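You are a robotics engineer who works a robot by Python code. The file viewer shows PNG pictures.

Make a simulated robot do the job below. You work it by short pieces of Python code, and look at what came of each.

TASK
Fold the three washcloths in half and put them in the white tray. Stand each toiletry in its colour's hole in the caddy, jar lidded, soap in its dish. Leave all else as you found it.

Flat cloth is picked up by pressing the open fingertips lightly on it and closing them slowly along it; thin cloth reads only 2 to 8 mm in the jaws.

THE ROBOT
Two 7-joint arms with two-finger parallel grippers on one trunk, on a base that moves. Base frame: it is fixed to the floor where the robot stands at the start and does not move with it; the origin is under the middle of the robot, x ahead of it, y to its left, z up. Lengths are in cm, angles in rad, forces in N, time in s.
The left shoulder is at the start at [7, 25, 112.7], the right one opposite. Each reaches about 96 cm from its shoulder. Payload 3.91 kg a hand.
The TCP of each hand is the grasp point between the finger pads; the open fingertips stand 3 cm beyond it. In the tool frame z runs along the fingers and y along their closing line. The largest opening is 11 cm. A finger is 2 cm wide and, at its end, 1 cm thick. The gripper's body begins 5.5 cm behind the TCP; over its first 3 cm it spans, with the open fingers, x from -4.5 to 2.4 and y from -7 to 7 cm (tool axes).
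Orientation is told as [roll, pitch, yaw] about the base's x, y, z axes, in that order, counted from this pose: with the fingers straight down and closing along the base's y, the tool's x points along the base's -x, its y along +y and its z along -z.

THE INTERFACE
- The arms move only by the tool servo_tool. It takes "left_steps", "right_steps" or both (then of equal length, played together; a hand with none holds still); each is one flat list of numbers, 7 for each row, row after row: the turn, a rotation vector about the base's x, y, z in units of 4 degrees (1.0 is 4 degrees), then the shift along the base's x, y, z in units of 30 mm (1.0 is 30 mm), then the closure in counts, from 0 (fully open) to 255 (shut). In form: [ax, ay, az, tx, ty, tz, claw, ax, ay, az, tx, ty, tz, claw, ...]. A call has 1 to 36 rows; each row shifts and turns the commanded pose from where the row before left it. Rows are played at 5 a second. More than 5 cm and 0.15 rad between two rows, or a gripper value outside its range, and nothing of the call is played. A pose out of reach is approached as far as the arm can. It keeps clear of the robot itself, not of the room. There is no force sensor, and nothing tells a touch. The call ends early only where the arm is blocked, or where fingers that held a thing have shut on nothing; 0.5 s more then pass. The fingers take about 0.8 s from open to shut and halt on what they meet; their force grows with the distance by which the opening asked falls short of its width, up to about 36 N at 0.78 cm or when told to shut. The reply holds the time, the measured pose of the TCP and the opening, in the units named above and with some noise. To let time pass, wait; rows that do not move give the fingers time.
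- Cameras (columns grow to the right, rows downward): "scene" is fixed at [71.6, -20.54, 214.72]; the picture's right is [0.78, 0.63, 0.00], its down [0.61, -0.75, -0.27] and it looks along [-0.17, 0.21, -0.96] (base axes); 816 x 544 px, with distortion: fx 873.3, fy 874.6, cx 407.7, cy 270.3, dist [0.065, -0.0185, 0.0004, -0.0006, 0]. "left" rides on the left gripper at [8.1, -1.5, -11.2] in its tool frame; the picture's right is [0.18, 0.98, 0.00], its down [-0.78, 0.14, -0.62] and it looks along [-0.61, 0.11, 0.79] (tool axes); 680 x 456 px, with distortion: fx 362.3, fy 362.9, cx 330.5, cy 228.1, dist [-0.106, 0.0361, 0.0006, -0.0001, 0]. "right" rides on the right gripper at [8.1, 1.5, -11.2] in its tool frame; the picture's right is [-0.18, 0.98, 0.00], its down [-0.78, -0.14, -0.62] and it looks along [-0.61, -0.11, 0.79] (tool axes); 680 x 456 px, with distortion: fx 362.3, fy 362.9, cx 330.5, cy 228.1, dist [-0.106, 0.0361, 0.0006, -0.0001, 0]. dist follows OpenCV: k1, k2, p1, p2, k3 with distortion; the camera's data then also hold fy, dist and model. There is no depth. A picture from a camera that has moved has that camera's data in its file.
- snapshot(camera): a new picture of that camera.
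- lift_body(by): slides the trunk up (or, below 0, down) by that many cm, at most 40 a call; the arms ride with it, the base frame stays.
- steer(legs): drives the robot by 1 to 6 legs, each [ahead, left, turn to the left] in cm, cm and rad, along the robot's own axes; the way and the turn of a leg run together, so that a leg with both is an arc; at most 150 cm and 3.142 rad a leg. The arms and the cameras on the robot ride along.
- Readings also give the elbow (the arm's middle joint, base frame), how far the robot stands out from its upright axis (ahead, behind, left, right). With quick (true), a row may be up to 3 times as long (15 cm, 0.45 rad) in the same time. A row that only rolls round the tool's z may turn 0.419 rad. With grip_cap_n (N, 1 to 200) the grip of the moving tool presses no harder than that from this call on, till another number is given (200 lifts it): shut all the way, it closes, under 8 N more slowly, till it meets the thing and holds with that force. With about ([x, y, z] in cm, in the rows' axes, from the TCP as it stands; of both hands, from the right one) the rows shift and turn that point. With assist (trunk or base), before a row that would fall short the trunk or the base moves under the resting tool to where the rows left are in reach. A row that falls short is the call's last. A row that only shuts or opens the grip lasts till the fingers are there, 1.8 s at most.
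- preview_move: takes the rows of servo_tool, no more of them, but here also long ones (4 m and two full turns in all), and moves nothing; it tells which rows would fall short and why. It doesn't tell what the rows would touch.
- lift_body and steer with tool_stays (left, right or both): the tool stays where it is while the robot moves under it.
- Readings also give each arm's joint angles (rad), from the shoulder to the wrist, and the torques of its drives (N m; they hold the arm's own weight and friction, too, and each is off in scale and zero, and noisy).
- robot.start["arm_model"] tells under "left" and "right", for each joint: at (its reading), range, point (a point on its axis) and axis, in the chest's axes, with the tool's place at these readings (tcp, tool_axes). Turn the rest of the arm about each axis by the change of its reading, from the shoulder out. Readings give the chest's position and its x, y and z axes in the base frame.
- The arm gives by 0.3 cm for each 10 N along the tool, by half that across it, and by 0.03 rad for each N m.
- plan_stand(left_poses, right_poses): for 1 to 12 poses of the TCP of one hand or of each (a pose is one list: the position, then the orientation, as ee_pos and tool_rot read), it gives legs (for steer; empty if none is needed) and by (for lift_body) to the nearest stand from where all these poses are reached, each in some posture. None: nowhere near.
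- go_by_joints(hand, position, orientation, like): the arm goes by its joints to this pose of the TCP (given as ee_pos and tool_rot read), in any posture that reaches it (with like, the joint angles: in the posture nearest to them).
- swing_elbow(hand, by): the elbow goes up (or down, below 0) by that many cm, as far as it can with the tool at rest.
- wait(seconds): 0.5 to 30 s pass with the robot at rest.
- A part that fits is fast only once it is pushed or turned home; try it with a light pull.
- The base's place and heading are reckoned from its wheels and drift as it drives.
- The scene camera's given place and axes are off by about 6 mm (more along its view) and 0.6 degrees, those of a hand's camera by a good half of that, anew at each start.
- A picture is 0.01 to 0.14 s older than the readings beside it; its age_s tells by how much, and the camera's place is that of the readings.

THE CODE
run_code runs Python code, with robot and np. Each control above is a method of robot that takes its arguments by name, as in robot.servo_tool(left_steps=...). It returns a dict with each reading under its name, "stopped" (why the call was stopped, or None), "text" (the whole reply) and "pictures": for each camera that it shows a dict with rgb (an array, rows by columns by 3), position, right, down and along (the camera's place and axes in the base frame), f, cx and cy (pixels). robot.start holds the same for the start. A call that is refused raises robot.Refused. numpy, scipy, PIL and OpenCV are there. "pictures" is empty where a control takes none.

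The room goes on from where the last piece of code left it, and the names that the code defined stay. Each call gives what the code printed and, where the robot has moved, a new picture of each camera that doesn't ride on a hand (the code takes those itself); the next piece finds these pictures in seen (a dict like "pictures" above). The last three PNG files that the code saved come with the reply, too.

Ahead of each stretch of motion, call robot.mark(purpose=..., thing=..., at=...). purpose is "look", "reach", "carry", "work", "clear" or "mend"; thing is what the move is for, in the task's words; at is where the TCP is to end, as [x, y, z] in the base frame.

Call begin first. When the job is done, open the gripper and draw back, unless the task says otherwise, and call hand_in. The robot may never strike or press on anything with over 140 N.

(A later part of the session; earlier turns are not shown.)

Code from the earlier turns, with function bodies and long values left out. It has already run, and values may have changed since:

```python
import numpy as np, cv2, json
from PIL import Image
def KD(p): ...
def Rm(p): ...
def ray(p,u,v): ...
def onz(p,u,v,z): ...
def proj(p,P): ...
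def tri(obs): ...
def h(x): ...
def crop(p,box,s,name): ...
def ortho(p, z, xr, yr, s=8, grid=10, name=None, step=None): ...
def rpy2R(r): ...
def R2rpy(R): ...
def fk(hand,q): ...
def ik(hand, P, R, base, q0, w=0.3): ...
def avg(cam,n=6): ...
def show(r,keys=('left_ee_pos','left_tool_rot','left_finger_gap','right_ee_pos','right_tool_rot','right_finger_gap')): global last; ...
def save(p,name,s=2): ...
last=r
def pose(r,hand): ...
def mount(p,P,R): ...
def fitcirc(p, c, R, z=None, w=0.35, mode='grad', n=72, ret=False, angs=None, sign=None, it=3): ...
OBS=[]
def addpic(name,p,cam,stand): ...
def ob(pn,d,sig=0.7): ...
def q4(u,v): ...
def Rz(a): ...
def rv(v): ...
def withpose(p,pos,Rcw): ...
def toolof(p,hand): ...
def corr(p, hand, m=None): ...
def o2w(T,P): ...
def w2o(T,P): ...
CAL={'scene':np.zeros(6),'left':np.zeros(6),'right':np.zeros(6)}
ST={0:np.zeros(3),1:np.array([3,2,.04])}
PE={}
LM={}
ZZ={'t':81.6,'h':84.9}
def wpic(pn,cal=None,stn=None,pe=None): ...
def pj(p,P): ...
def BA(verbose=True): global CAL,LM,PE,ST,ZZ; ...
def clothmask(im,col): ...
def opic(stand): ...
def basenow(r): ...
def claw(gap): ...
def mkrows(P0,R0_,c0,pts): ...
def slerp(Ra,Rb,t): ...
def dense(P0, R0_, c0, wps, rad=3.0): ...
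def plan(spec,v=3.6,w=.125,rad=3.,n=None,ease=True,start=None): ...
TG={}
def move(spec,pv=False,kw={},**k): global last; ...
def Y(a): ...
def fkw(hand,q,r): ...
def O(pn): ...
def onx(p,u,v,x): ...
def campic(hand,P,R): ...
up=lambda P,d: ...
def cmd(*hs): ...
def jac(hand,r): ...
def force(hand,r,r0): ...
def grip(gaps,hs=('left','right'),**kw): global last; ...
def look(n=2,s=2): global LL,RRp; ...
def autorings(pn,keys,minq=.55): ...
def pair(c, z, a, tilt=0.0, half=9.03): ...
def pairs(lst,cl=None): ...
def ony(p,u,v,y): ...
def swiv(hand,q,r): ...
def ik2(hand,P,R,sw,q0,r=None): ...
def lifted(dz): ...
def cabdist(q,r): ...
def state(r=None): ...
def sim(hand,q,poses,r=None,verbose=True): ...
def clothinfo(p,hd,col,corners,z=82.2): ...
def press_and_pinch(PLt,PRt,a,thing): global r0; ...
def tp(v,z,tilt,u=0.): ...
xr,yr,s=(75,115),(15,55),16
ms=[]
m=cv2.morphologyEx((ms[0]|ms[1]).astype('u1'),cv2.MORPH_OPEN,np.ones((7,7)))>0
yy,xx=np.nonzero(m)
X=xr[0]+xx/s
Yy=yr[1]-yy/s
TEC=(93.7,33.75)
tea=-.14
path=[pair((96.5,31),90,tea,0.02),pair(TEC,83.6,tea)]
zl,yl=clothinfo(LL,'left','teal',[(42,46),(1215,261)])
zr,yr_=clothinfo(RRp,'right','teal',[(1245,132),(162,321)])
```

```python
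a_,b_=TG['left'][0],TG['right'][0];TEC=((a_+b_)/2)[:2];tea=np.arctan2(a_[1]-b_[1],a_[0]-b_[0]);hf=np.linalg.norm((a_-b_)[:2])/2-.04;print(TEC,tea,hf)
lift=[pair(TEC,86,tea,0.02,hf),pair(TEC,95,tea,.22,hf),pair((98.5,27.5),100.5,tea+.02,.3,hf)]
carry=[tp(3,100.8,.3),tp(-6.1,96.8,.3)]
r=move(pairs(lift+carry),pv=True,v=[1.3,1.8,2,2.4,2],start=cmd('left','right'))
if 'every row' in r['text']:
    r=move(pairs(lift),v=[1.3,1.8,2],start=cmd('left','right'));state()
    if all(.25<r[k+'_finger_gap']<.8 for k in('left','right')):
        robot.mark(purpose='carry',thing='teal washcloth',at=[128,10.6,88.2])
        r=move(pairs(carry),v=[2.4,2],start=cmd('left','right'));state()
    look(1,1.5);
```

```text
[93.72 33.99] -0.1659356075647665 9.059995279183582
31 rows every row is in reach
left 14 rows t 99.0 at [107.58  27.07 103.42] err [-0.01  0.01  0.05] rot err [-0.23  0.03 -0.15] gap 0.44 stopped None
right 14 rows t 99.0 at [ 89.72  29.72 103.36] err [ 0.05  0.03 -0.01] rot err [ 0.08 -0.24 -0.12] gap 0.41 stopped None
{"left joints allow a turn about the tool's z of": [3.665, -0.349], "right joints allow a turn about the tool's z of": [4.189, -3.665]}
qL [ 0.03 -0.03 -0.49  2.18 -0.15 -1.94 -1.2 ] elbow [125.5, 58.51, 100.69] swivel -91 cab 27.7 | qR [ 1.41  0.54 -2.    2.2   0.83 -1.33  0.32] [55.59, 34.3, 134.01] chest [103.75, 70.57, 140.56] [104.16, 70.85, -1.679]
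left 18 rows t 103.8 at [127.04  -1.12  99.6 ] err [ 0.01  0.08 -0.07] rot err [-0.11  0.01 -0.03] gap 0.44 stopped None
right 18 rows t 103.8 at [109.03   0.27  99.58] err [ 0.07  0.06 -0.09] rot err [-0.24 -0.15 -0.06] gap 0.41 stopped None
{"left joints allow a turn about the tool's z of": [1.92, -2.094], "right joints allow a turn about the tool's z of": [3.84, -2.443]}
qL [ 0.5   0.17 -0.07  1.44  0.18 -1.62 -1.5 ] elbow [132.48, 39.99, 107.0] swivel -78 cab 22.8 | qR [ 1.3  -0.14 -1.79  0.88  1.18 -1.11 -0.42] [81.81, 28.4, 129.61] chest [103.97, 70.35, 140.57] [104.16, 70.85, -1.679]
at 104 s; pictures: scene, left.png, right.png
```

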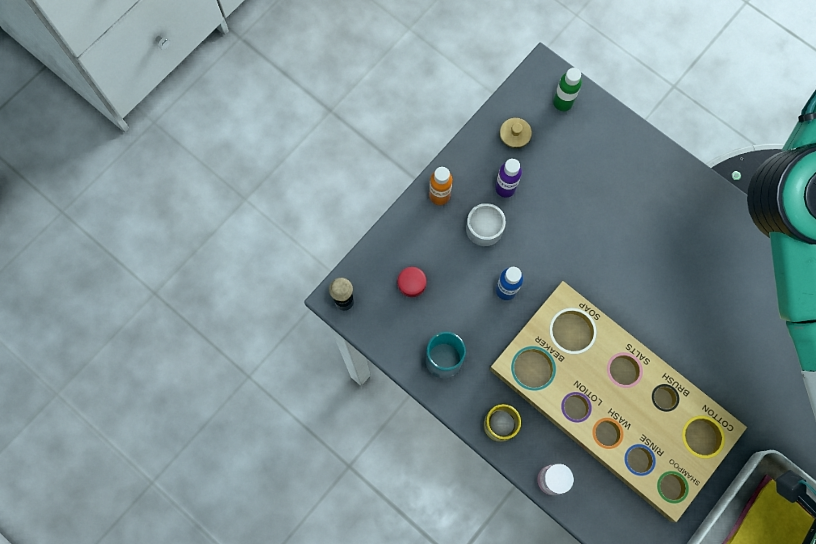

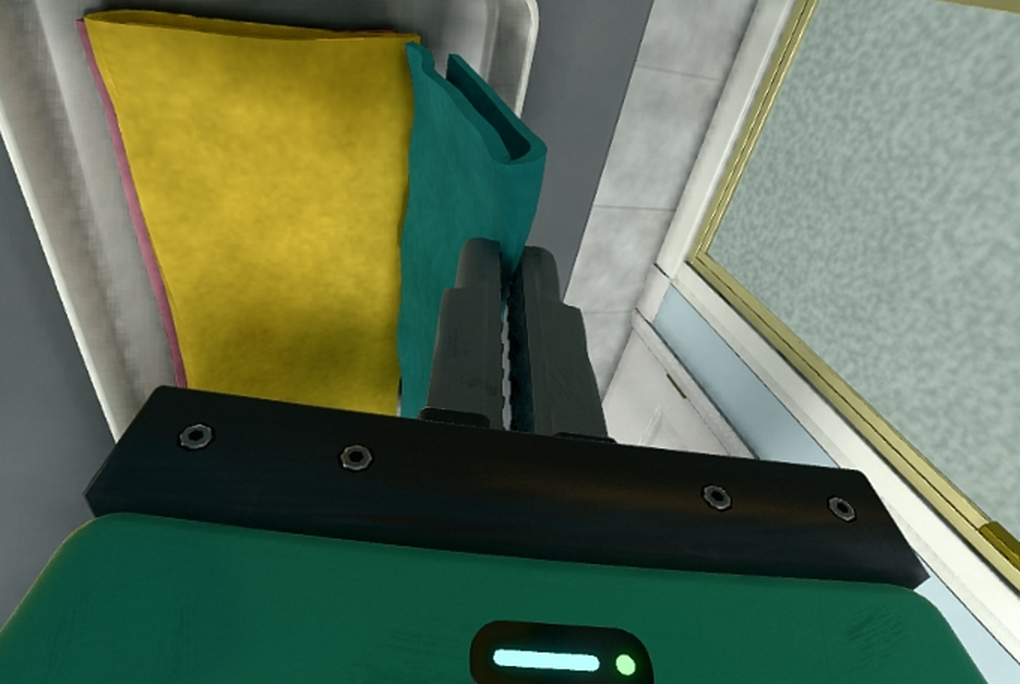

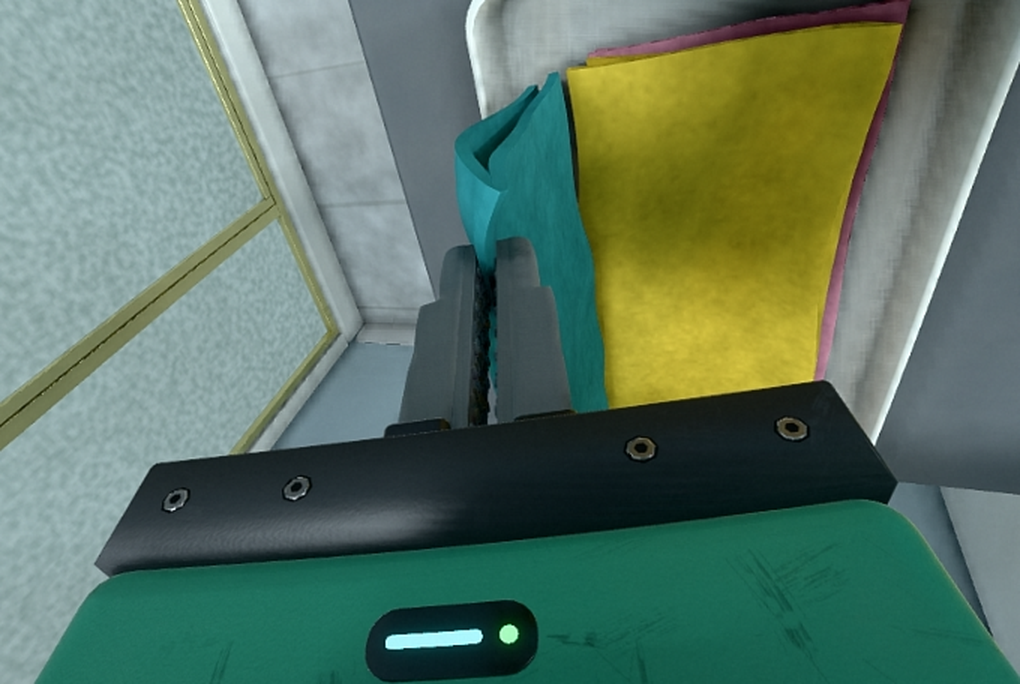

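```python
spec=pairs([tp(-4.3,95.0,.3),tp(0.5,90.5,.32),tp(5.6,85.3,.35)])
r=move(spec,v=1.3,start=cmd('left','right'));state();look(1,1.5);
```

```text
left 14 rows t 107.5 at [127.91  10.66  88.12] err [-0.04  0.06  0.  ] rot err [-0.16  0.13 -0.21] gap 0.44 stopped None
right 14 rows t 107.5 at [109.96  12.05  88.07] err [ 0.08  0.04 -0.05] rot err [ 0.06 -0.   -0.11] gap 0.41 stopped None
{"left joints allow a turn about the tool's z of": [3.142, -1.222], "right joints allow a turn about the tool's z of": [3.665, -3.142]}
qL [ 0.12  0.18 -0.06  1.63  0.16 -1.39 -1.48] elbow [134.41, 53.91, 101.79] swivel -76 cab 20.5 | qR [ 1.15 -0.09 -1.97  1.13  0.91 -1.04 -0.02] [79.9, 30.4, 123.79] chest [103.96, 70.48, 140.55] [104.16, 70.85, -1.679]
at 108 s; pictures: scene, left.png, right.png
```

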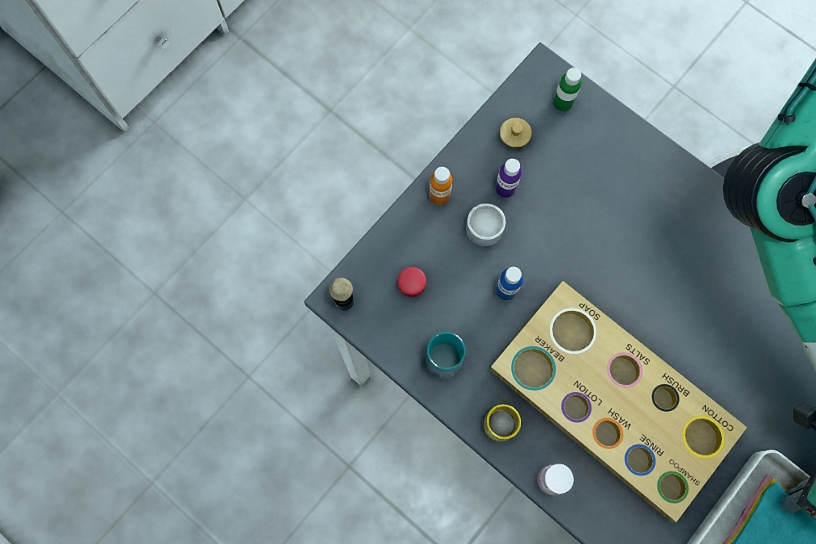

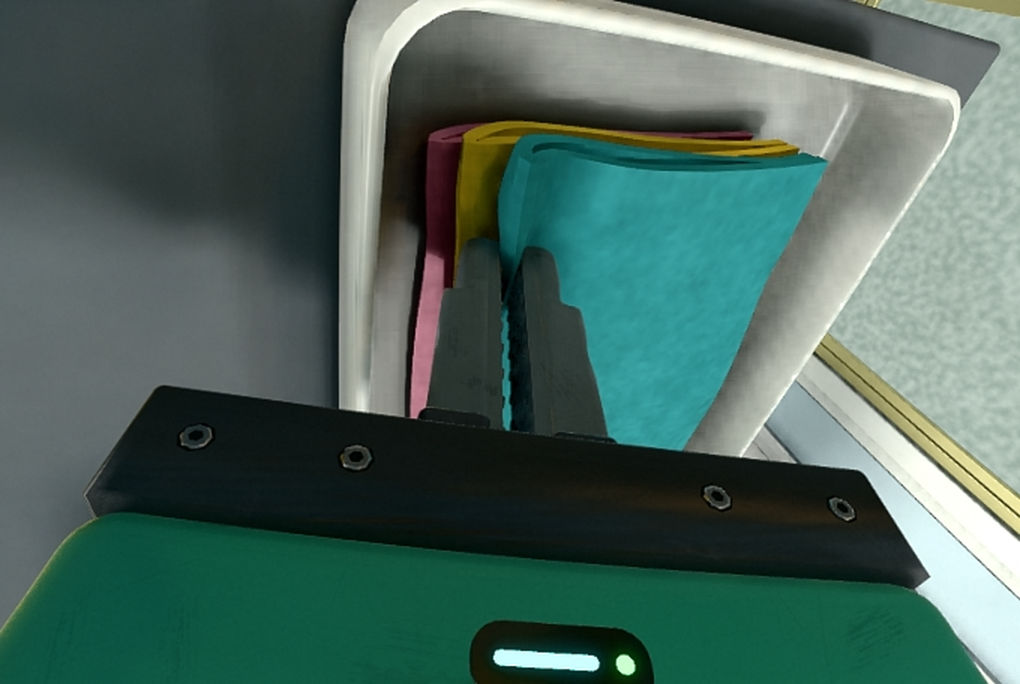

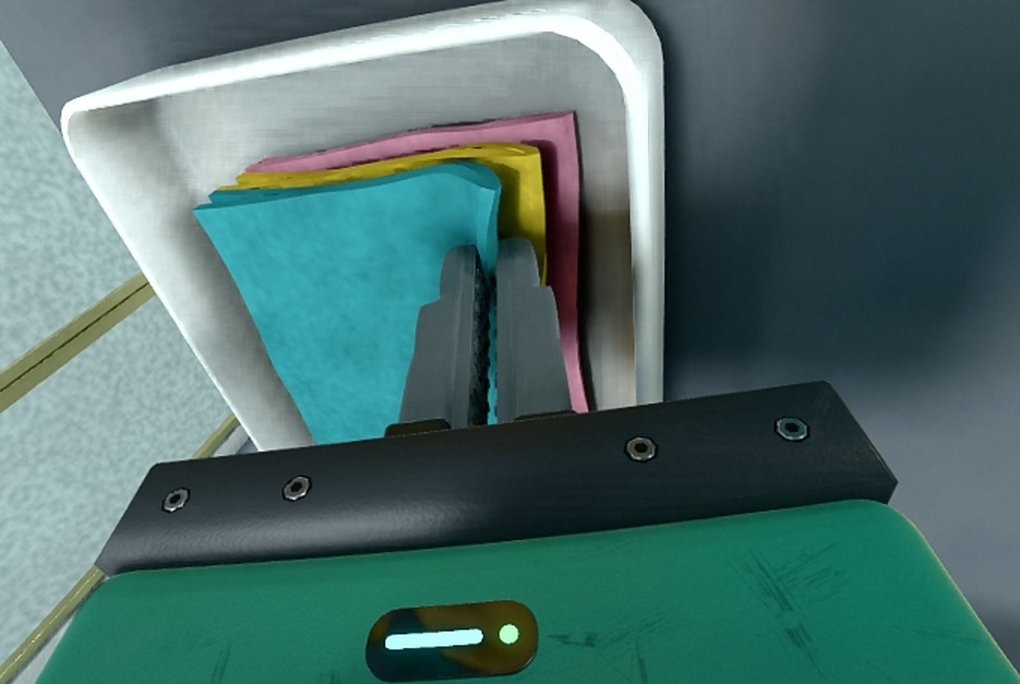

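```python
robot.mark(purpose='clear',thing='teal washcloth',at=[128,13,99])
r=grip([2.0])
r=move(pairs([tp(5.8,89,.33),tp(7,96.5,.15,-1)],[claw(2),claw(7)]),v=[1.5,2.5],start=cmd('left','right'));state();L12,R12=look(2,2)
Image.fromarray(np.hstack([ortho(corr(q,hd),83.9,(98,140),(-12,22),18,grid=2) for q,hd in((L12,'left'),(R12,'right'))])).save('b.png')
S2=avg('scene',8)
```

```text
left t 108.1 at [127.96, 10.64, 88.09] gap 2.05 stopped None
right t 108.1 at [110.01, 12.05, 88.01] gap 2.0 stopped None
left 7 rows t 110.0 at [127.03  11.63  99.42] err [ 0.01  0.13 -0.05] rot err [-0.11  0.12 -0.03] gap 6.97 stopped None
right 7 rows t 110.0 at [109.08  12.92  99.45] err [ 0.13  0.01 -0.02] rot err [ 0.09 -0.29  0.06] gap 6.97 stopped None
{"left joints allow a turn about the tool's z of": [2.094, -1.396], "right joints allow a turn about the tool's z of": [3.665, -2.793]}
qL [ 0.27  0.18 -0.05  1.79  0.2  -1.89 -1.45] elbow [133.82, 48.1, 103.31] swivel -78 cab 20.8 | qR [ 1.31  0.   -1.82  1.33  1.22 -1.23 -0.16] [75.99, 28.19, 129.88] chest [103.97, 70.43, 140.57] [104.16, 70.85, -1.677]
at 110 s; pictures: scene, left.png, right.png, b.png
```

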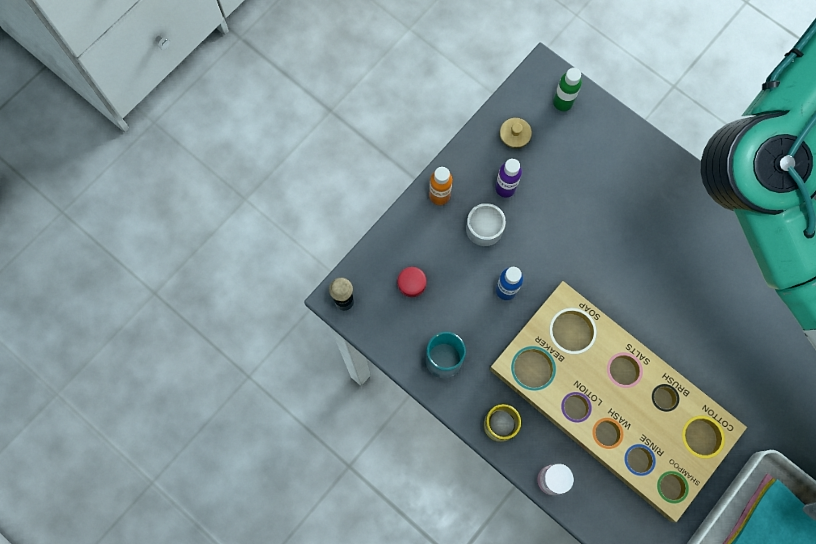

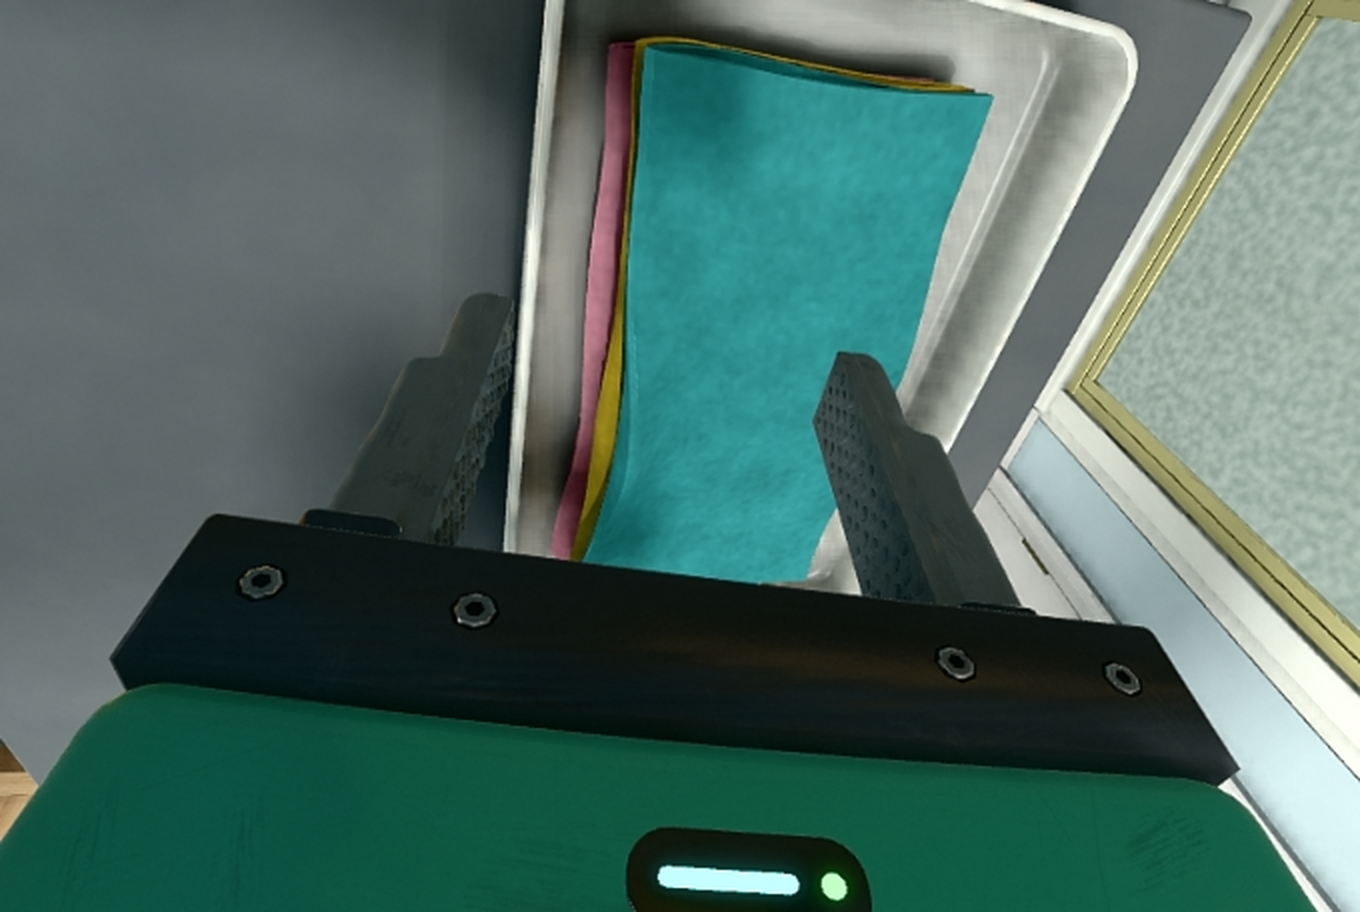

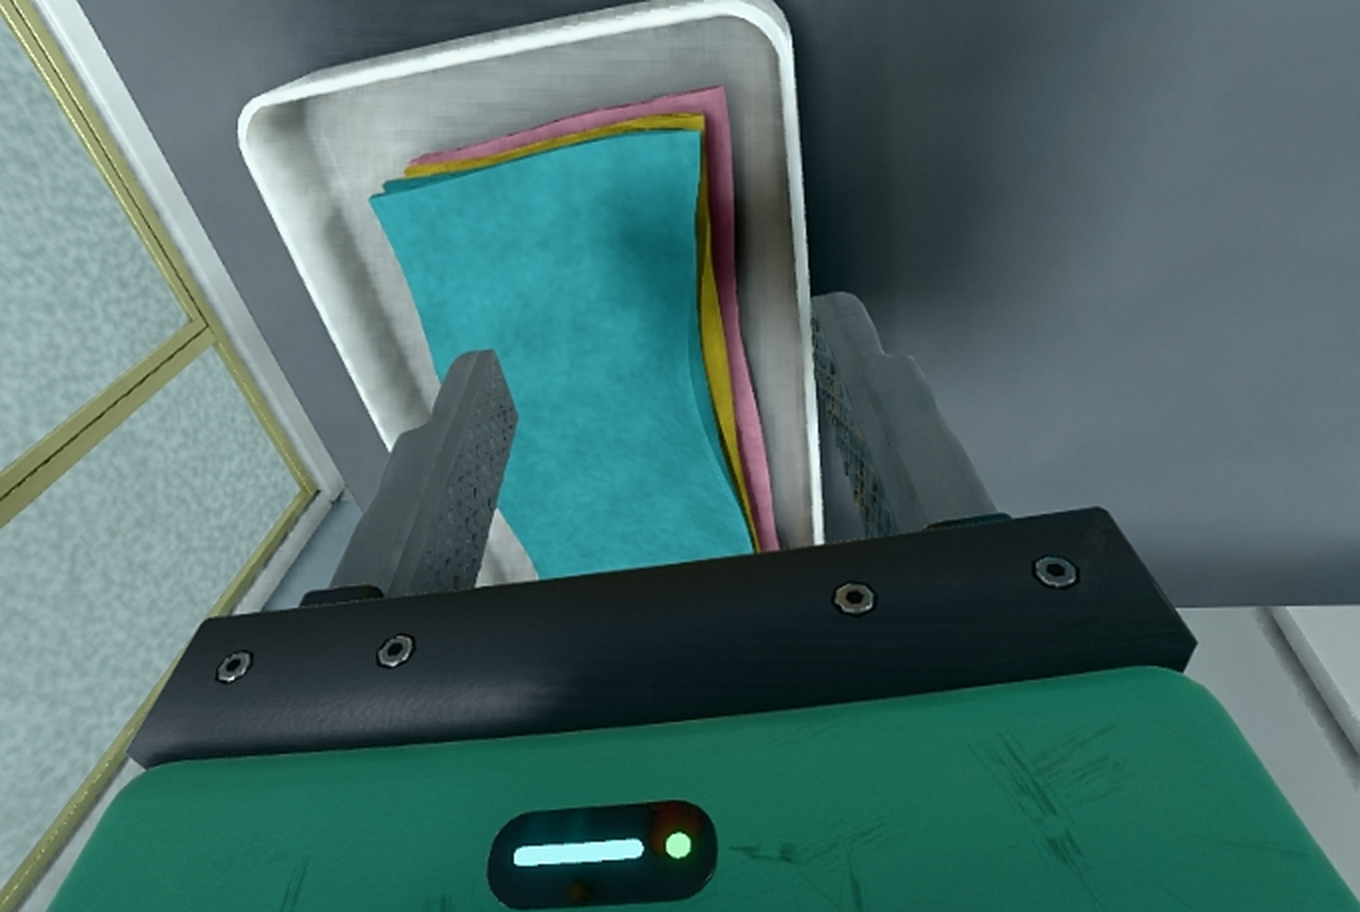

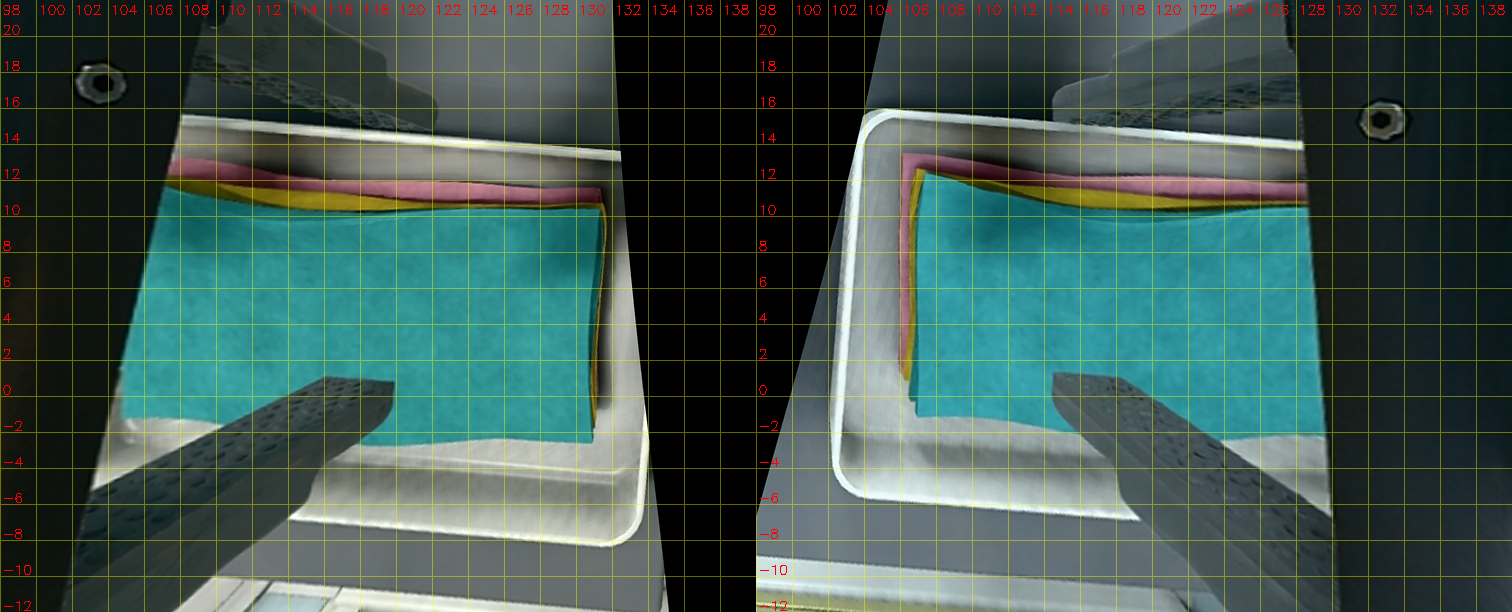

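```python
def cyl(im,q,c,prof,s,off=(0,0),col=(0,255,0)):
    A=np.linspace(0,2*np.pi,49)
    for z,R in prof:
        uv=(pj(q,np.c_[c[0]+R*np.cos(A),c[1]+R*np.sin(A),np.full(49,z)])-off+.5)*s-.5
        for u,v in uv: cv2.circle(im,(int(u*16),int(v*16)),14,col,-1,cv2.LINE_AA,4)
def tile(q,c,prof,size=300,pad=1.0,gam=.75):
    zs=[z for z,R in prof];Rmx=max(R for z,R in prof)+pad
    uv=pj(q,[[c[0]+a*Rmx,c[1]+b*Rmx,z] for a in(-1,1) for b in(-1,1) for z in(min(zs),max(zs))]);lo,hi=uv.min(0),uv.max(0);m=(lo+hi)/2;w=max(hi-lo);s=size/w;off=m-w/2
    M=np.array([[s,0,(.5-off[0])*s-.5],[0,s,(.5-off[1])*s-.5]]);im=cv2.warpAffine(q['rgb'],M,(size,size),flags=cv2.INTER_CUBIC)
    im=np.clip(255*(im/255.)**gam,0,255).astype('u1');cyl(im,q,c,prof,s,off);return im
ZT=81.85
bot=[(ZT,1.62),(88.3,1.62),(89.5,1.15),(91.15,1.15)]
Sq=dict(wpic('S'));Sq['rgb']=S2['rgb']
print({k:LM[k] for k in('green','purple','orange','blue','beaker','dish','jar','knob','salts')})
rows=[]
rows.append([tile(wpic(k),LM[o],bot,330) for k,o in(('L0','orange'),('L0','green'),('R1','blue'),('R5','purple'),('L5','blue'))])
rows.append([tile(wpic('R1'),LM['dish'],[(ZT,2.95),(84.85,2.95),(84.85,2.5)],330),tile(wpic('R5'),LM['dish'],[(ZT,2.95),(84.85,2.95),(84.85,2.5)],330),tile(wpic('R0'),LM['jar'],[(ZT,2.45),(85.85,2.45),(85.85,2.15)],330),tile(wpic('R5'),LM['jar'],[(ZT,2.45),(85.85,2.45),(85.85,2.15)],330),tile(wpic('R0'),LM['beaker'],[(ZT,2.75),(89,2.75)],330)])
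soap=onz(Sq,h(824),h(562),83.6);brush=onz(Sq,h(683),h(576),89);print(soap,brush)
rows.append([tile(wpic('L6'),LM['salts'],[(ZT,2.05),(LM['salts'][2],2.05)],330),tile(wpic('L0'),LM['knob'],[(82.8,2.65),(84.15,.8)],330),tile(wpic('R1'),soap,[(ZT,2.25),(83.6,2.25)],330),tile(wpic('R1'),brush,[(ZT,1.45),(89,1.6)],330),tile(Sq,brush,[(ZT,1.45),(89,1.6)],330)])
Image.fromarray(np.vstack([np.hstack(r_) for r_ in rows])).save('a.png')
W2=lambda P:w2o(ST[2],P)
pts={'green':W2(LM['green']),'purple':W2(LM['purple']),'orange':W2(LM['orange']),'lid':W2(LM['knob']),'brush':W2(brush),'salts':W2(LM['salts']),'jar':W2(LM['jar']),'shampoo':W2(LM['h_shampoo']),'cotton':W2(LM['h_cotton'])}
for b in[(88,60,-1.65,140.6),(88,64,-1.65,130.6),(86,64,-1.55,130.6)]:
    print(b)
    for k,P in pts.items():
        o=[ik('right',[P[0],P[1],z],Y(-.07),b,np.array([1.2,.5,-1.8,1.7,1.1,-1.2,0]),w=.1) for z in(86.5,101)]
        print(' ',k,P[:2],o[0][0],o[0][1],o[1][0],o[1][1],o[0][2])
```

```text
{'green': array([51.37, 47.4 , 91.09]), 'purple': array([52.94, 29.41, 91.26]), 'orange': array([45.39, 21.66, 91.05]), 'blue': array([63.4 , 15.77, 91.16]), 'beaker': array([62.55,  0.88, 89.28]), 'dish': array([54.43, 21.77, 85.07]), 'jar': array([75.29, -1.72, 86.16]), 'knob': array([48.7 , 37.77, 84.01]), 'salts': array([86.  , -3.13, 88.18])}
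[51.16  7.21 83.6 ] [44.47 -1.33 89.  ]
(88, 60, -1.65, 140.6)
  green [49.16 45.68] [ 0.62  1.34 -1.93  2.19  0.36 -0.85 -0.17] 0.0 [ 0.69  1.65 -1.76  2.49  0.65 -0.95 -0.44] 1.92 [ 23.58  52.73 131.37]
  purple [49.94 27.64] [ 0.91  1.13 -1.86  1.95  0.86 -0.93 -0.47] 0.0 [ 1.16  1.33 -1.81  2.25  1.06 -1.16 -0.54] 0.0 [ 26.02  43.72 128.79]
  orange [42.05 20.23] [ 1.01  1.13 -1.84  1.71  1.14 -0.86 -0.81] 0.0 [ 1.25  1.33 -1.79  1.98  1.26 -1.12 -0.85] 0.0 [ 25.94  42.68 130.2 ]
  lid [46.07 36.18] [ 0.8   1.31 -1.89  2.06  0.7  -0.83 -0.44] 0.0 [ 1.05  1.57 -1.84  2.38  0.94 -1.06 -0.61] 0.0 [ 23.79  50.06 131.66]
  brush [40.12 -2.7 ] [ 1.13  0.66 -1.8   0.87  1.62 -0.97 -1.34] 0.0 [ 1.35  0.85 -1.78  1.21  1.56 -1.18 -1.2 ] 0.0 [ 37.19  27.78 126.38]
  salts [81.52 -6.32] [ 1.12  0.   -1.8   0.72  1.43 -1.09 -0.78] 0.0 [ 1.35  0.15 -1.78  1.1   1.48 -1.26 -0.6 ] 0.0 [ 61.43  19.5  122.9 ]
  jar [70.89 -4.45] [ 1.14  0.27 -1.8   0.98  1.39 -1.06 -0.77] 0.0 [ 1.35  0.4  -1.78  1.29  1.45 -1.24 -0.65] 0.0 [ 51.02  20.87 123.88]
  shampoo [95.74  2.73] [ 1.07 -0.15 -1.81  0.87  1.27 -1.14 -0.44] 0.0 [ 1.31 -0.04 -1.78  1.21  1.39 -1.3  -0.28] 0.0 [ 67.44  20.64 121.38]
  cotton [95.62 11.48] [ 1.03 -0.03 -1.83  1.23  1.11 -1.2  -0.17] 0.0 [ 1.28  0.03 -1.78  1.51  1.29 -1.34 -0.04] 0.0 [ 62.84  21.21 119.78]
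(88, 64, -1.65, 130.6)
  green [49.16 45.68] [ 0.84  1.51 -1.89  2.41  0.64 -0.99 -0.37] 0.0 [ 0.94  1.75 -1.53  2.49  1.25 -1.15 -0.79] 5.73 [ 22.55  59.68 127.17]
  purple [49.94 27.64] [ 1.12  1.21 -1.82  2.08  1.06 -1.1  -0.56] 0.0 [ 1.42  1.35 -1.75  2.28  1.33 -1.35 -0.61] 0.0 [ 24.72  48.16 123.28]
  orange [42.05 20.23] [ 1.2   1.2  -1.8   1.81  1.27 -1.06 -0.87] 0.0 [ 1.46  1.32 -1.74  1.99  1.43 -1.33 -0.9 ] 0.0 [ 24.85  47.18 124.25]
  lid [46.07 36.18] [ 1.02  1.43 -1.84  2.22  0.94 -1.01 -0.59] 0.0 [ 1.35  1.63 -1.76  2.44  1.26 -1.31 -0.73] 0.0 [ 22.77  56.27 126.17]
  brush [40.12 -2.7 ] [ 1.29  0.69 -1.79  0.93  1.63 -1.13 -1.32] 0.0 [ 1.5   0.81 -1.76  1.15  1.62 -1.34 -1.24] 0.0 [ 36.23  30.59 121.31]
  salts [81.52 -6.32] [ 1.28  0.02 -1.79  0.77  1.52 -1.21 -0.79] 0.0 [ 1.5   0.12 -1.76  1.02  1.61 -1.37 -0.68] 0.0 [ 60.53  21.22 118.71]
  jar [70.89 -4.45] [ 1.29  0.28 -1.79  1.02  1.49 -1.19 -0.8 ] 0.0 [ 1.5   0.37 -1.75  1.23  1.58 -1.36 -0.72] 0.0 [ 50.22  22.91 119.56]
  shampoo [95.74  2.73] [ 1.24 -0.12 -1.79  0.95  1.4  -1.24 -0.45] 0.0 [ 1.49 -0.06 -1.75  1.16  1.57 -1.38 -0.35] 0.0 [ 66.32  21.7  117.69]
  cotton [95.62 11.48] [ 1.22 -0.01 -1.79  1.31  1.28 -1.28 -0.17] 0.0 [ 1.48  0.03 -1.74  1.49  1.49 -1.39 -0.1 ] 0.0 [ 61.83  21.9  116.6 ]
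(86, 64, -1.55, 130.6)
  green [49.16 45.68] [ 0.75  1.55 -1.91  2.45  0.5  -0.96 -0.21] 0.0 [ 0.77  1.85 -1.5   2.49  1.25 -1.   -0.77] 7.84 [ 21.14  54.59 128.05]
  purple [49.94 27.64] [ 1.08  1.3  -1.83  2.15  1.01 -1.07 -0.46] 0.0 [ 1.39  1.46 -1.75  2.36  1.3  -1.34 -0.54] 0.0 [ 23.25  45.22 124.26]
  orange [42.05 20.23] [ 1.16  1.31 -1.81  1.89  1.23 -1.02 -0.79] 0.0 [ 1.44  1.46 -1.74  2.08  1.41 -1.32 -0.84] 0.0 [ 23.11  45.11 125.4 ]
  lid [46.07 36.18] [ 0.96  1.51 -1.86  2.28  0.86 -0.97 -0.47] 0.0 [ 1.26  1.74 -1.72  2.49  1.24 -1.26 -0.68] 0.69 [ 21.32  52.72 127.58]
  brush [40.12 -2.7 ] [ 1.28  0.85 -1.79  1.09  1.6  -1.1  -1.22] 0.0 [ 1.5   0.96 -1.75  1.29  1.6  -1.33 -1.16] 0.0 [ 32.95  29.58 122.24]
  salts [81.52 -6.32] [ 1.28  0.15 -1.79  0.9   1.5  -1.2  -0.68] 0.0 [ 1.5   0.24 -1.76  1.13  1.6  -1.36 -0.59] 0.0 [ 57.77  18.66 119.11]
  jar [70.89 -4.45] [ 1.29  0.41 -1.79  1.14  1.46 -1.17 -0.7 ] 0.0 [ 1.5   0.49 -1.75  1.33  1.57 -1.35 -0.63] 0.0 [ 47.76  20.62 119.99]
  shampoo [95.74  2.73] [ 1.25 -0.03 -1.79  1.03  1.4  -1.24 -0.36] 0.0 [ 1.49  0.04 -1.75  1.23  1.56 -1.38 -0.28] 0.0 [ 64.9   19.08 117.95]
  cotton [95.62 11.48] [ 1.23  0.06 -1.79  1.36  1.28 -1.27 -0.1 ] 0.0 [ 1.48  0.11 -1.74  1.54  1.49 -1.39 -0.03] 0.0 [ 61.22  19.26 116.87]
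at 110 s; pictures: a.png
```

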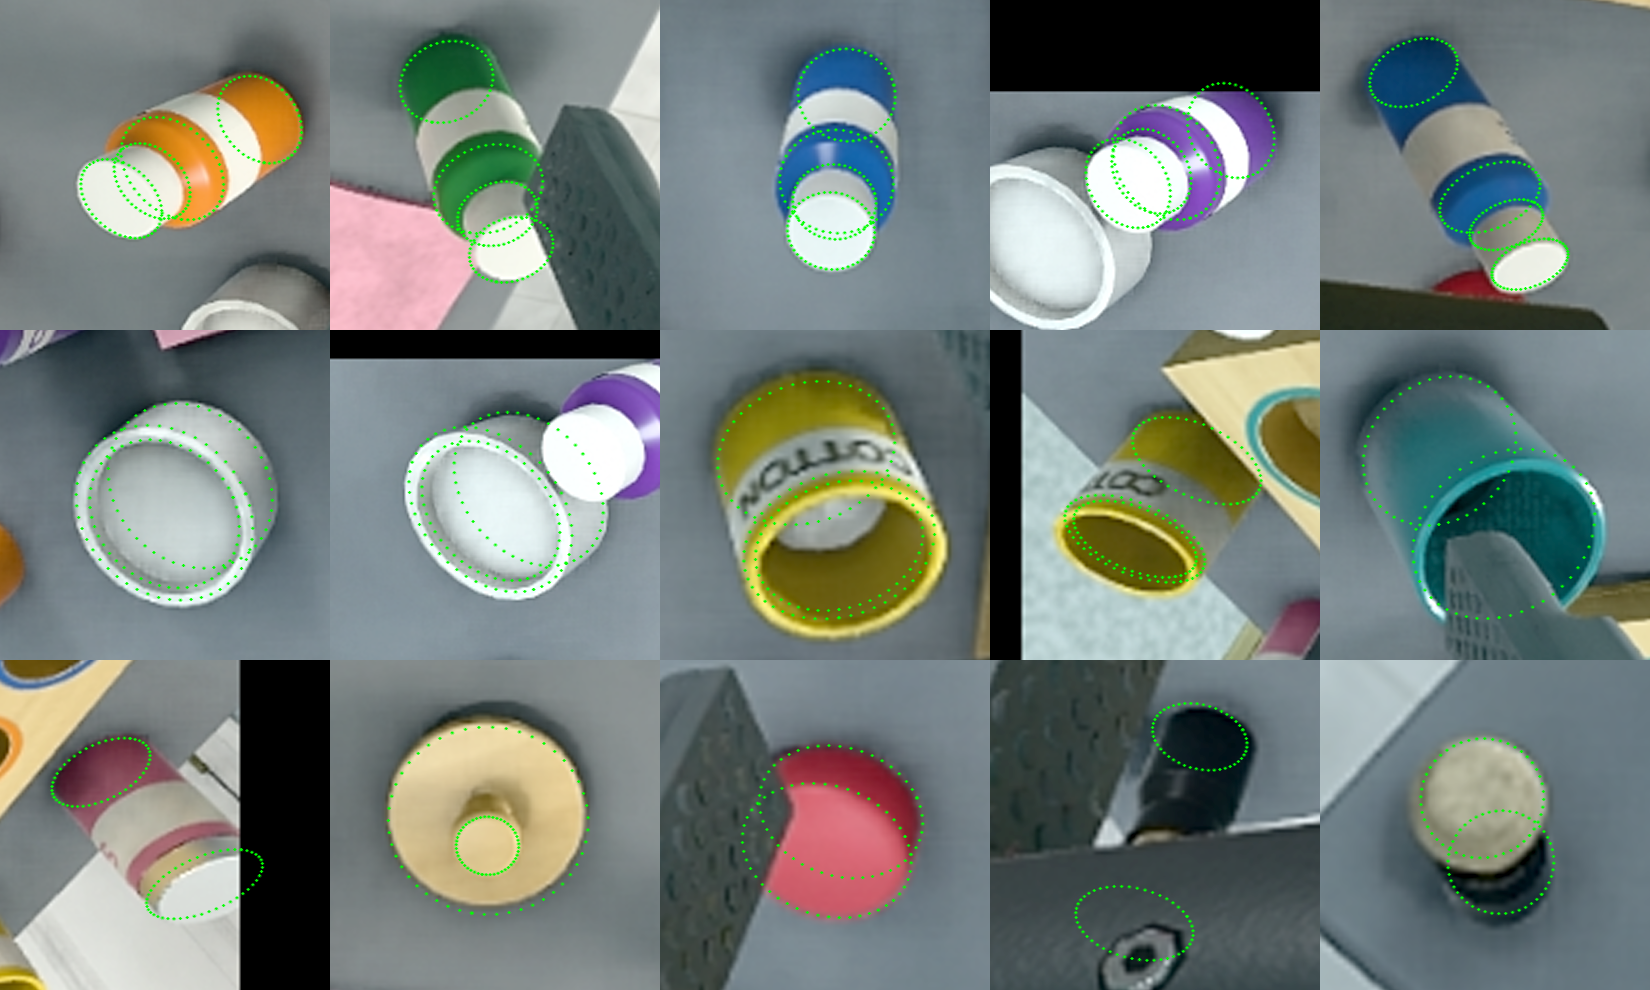

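```python
robot.mark(purpose='reach',thing='cotton jar',at=[70.9,-4.4,88])
r=robot.steer(legs=[[12.4,-14.4,0]]);show(r);state()
R13=avg('right',3);L13=avg('left',2);save(R13,'right.png');save(L13,'left.png',1.5)
ST[3]=ST[2].copy();addpic('R13',R13,'right',3);addpic('L13',L13,'left',3)
autorings('R13',['cotton','shampoo','rinse','brush']);
```

```text
stopped: None | t 112.2 | left_ee_pos=[111.84, 0.85, 99.5] left_tool_rot=[0.152, -0.002, 3.065] left_finger_gap=6.97 right_ee_pos=[93.84, 2.24, 99.42] right_tool_rot=[-0.15, -0.002, -0.076] right_finger_gap=6.97
qL [ 0.27  0.18 -0.05  1.79  0.2  -1.89 -1.45] elbow [118.6, 37.3, 103.3] swivel -78 cab 37.0 | qR [ 1.31  0.   -1.83  1.33  1.21 -1.24 -0.16] [60.8, 17.4, 129.89] chest [88.75, 59.68, 140.6] [88.8, 60.49, -1.678]
R13 cotton [0.37 0.44 0.  ] 1.0 1.0
R13 shampoo [0.24 0.2  0.  ] 0.896 0.5
R13 rinse [-0.26  0.3   0.  ] 0.923 0.32
R13 brush [0. 0. 0.] 1.005 0
at 112 s; pictures: scene, right.png, left.png
```

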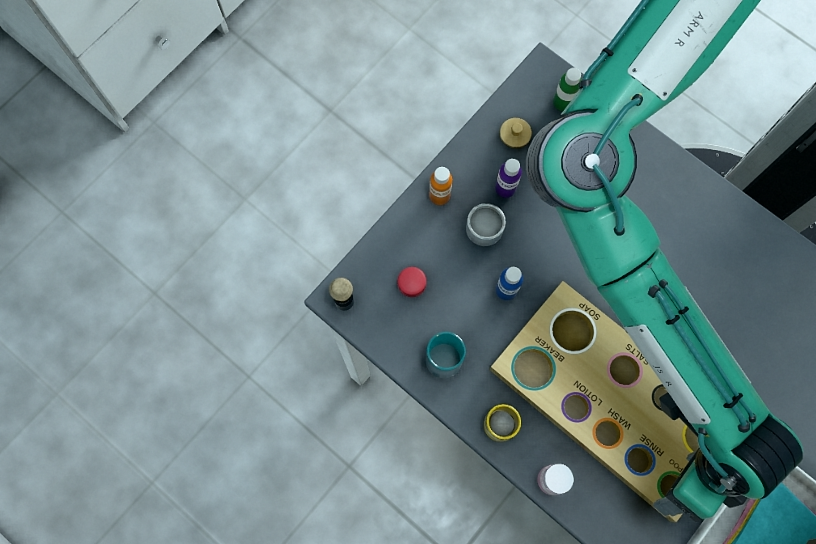

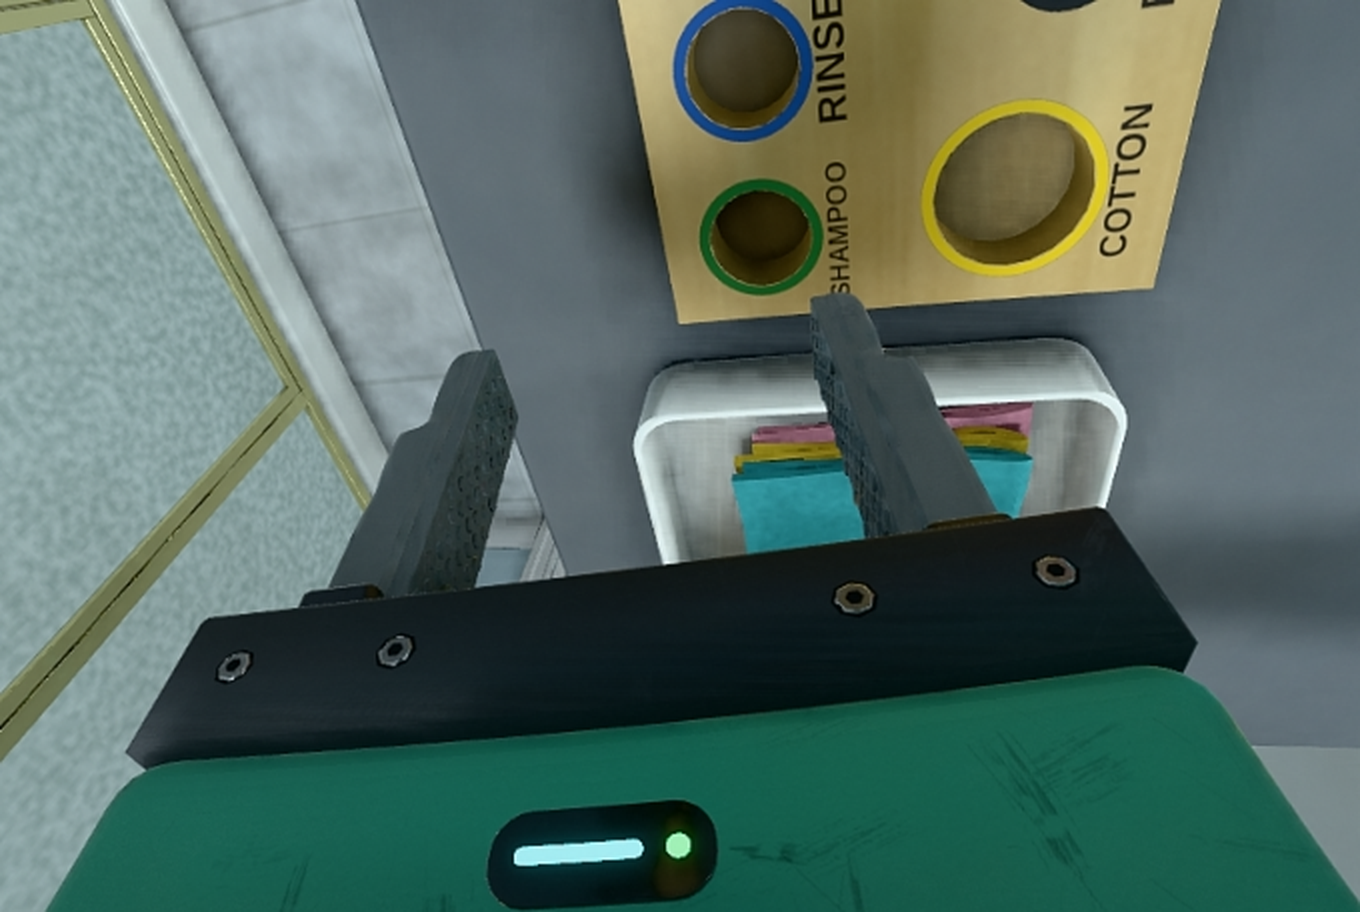

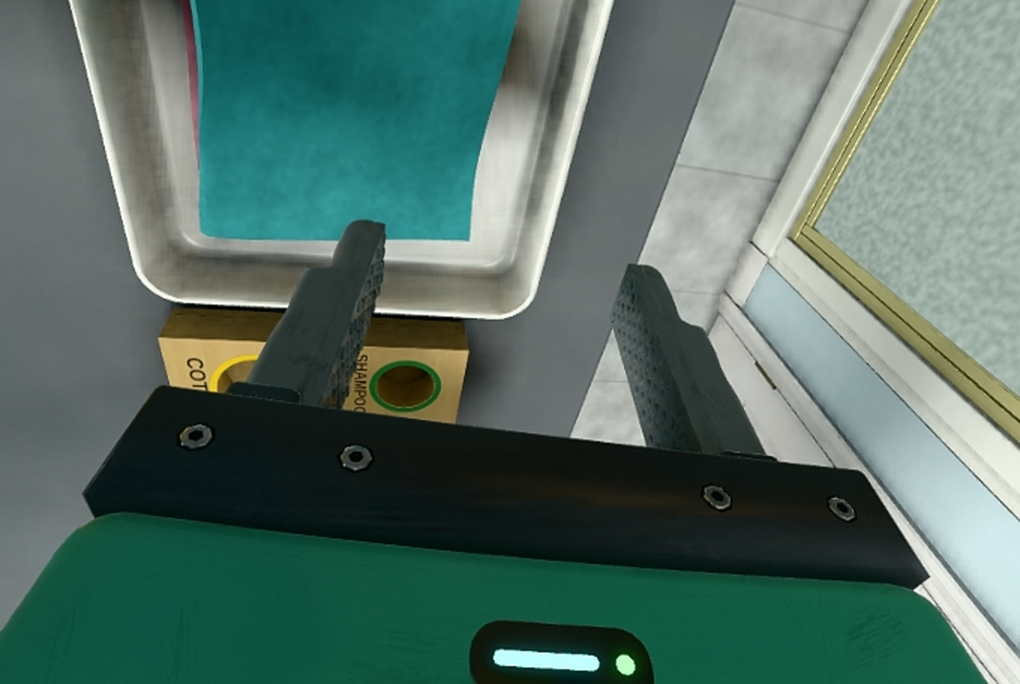

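```python
ST[3]=ST[3]-[.37,.44,0]
OBS[:]=[o for o in OBS if o[0]!='R13']
autorings('R13',['cotton','shampoo','rinse']);autorings('L13',['shampoo'])
ob('R13',dict(h_c2=(1154,288),h_c3=(678,323)))
BA(False);print(CAL['right'],ST[3],PE['R13'],ZZ)
W3=lambda P:w2o(ST[3],P)
ga=-.075;YG=Y(ga)
jar=W3(LM['jar']);print(jar)
robot.mark(purpose='reach',thing='cotton jar',at=[float(jar[0]),float(jar[1]),88.3])
spec={'right':[([jar[0]+2,jar[1]+.5,96.5],YG,claw(7)),([jar[0],jar[1],91],YG,claw(7))],'left':[([121,17,99.5],None,claw(7)),([123,20,99.5],None,claw(7))]}
sim('left',last['left_joint angles'],[(np.array([123,20,99.5]),pose(last,'left')[1])])
r=move(spec,pv=True,v=[3.6,2.2])
if 'every row' in r['text']:
    r=move(spec,v=[3.6,2.2]);state()
    def rp(n=3,name='right.png'):
        global RP
        RP=avg('right',n);save(RP,name);return RP
    rp();
```

```text
R13 cotton [-0.01 -0.    0.  ] 1.0 1.0
R13 shampoo [0.   0.01 0.  ] 1.008 1.0
R13 rinse [ 0.01 -0.    0.  ] 1.008 0.83
L13 shampoo [-0.14 -0.17  0.  ] 1.011 0.99
[ 0.14  0.05  0.07 -0.   -0.01 -0.  ] [2.99 2.75 0.04] [-0.02 -0.06 -0.01 -0.    0.   -0.  ] {'t': np.float64(82.20898485182312), 'h': np.float64(84.74138410986507)}
[71.25 -4.12 86.17]
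left [123.   20.   99.5] q [-0.25  0.29  0.27  2.25  0.38 -1.89 -1.56] sw -65 elbow [125.52  56.62 103.16] cab 29.2
10 rows every row is in reach
right 10 rows t 115.1 at [71.2  -4.13 91.01] err [-0.05 -0.01  0.01] rot err [-0.11  0.01  0.11] gap 6.97 stopped None
left 10 rows t 115.1 at [122.91  20.05  99.43] err [-0.09  0.05 -0.07] rot err [ 0.   -0.   -0.23] gap 6.97 stopped None
{"left joints allow a turn about the tool's z of": [2.269, -1.396], "right joints allow a turn about the tool's z of": [3.84, -2.269]}
qL [-0.25  0.29  0.27  2.25  0.39 -1.89 -1.56] elbow [125.6, 57.0, 103.22] swivel -65 cab 29.3 | qR [ 1.21  0.3  -1.79  1.11  1.38 -1.13 -0.71] [49.09, 21.2, 126.4] chest [88.72, 59.78, 140.61] [88.81, 60.5, -1.678]
at 115 s; pictures: scene, right.png
```

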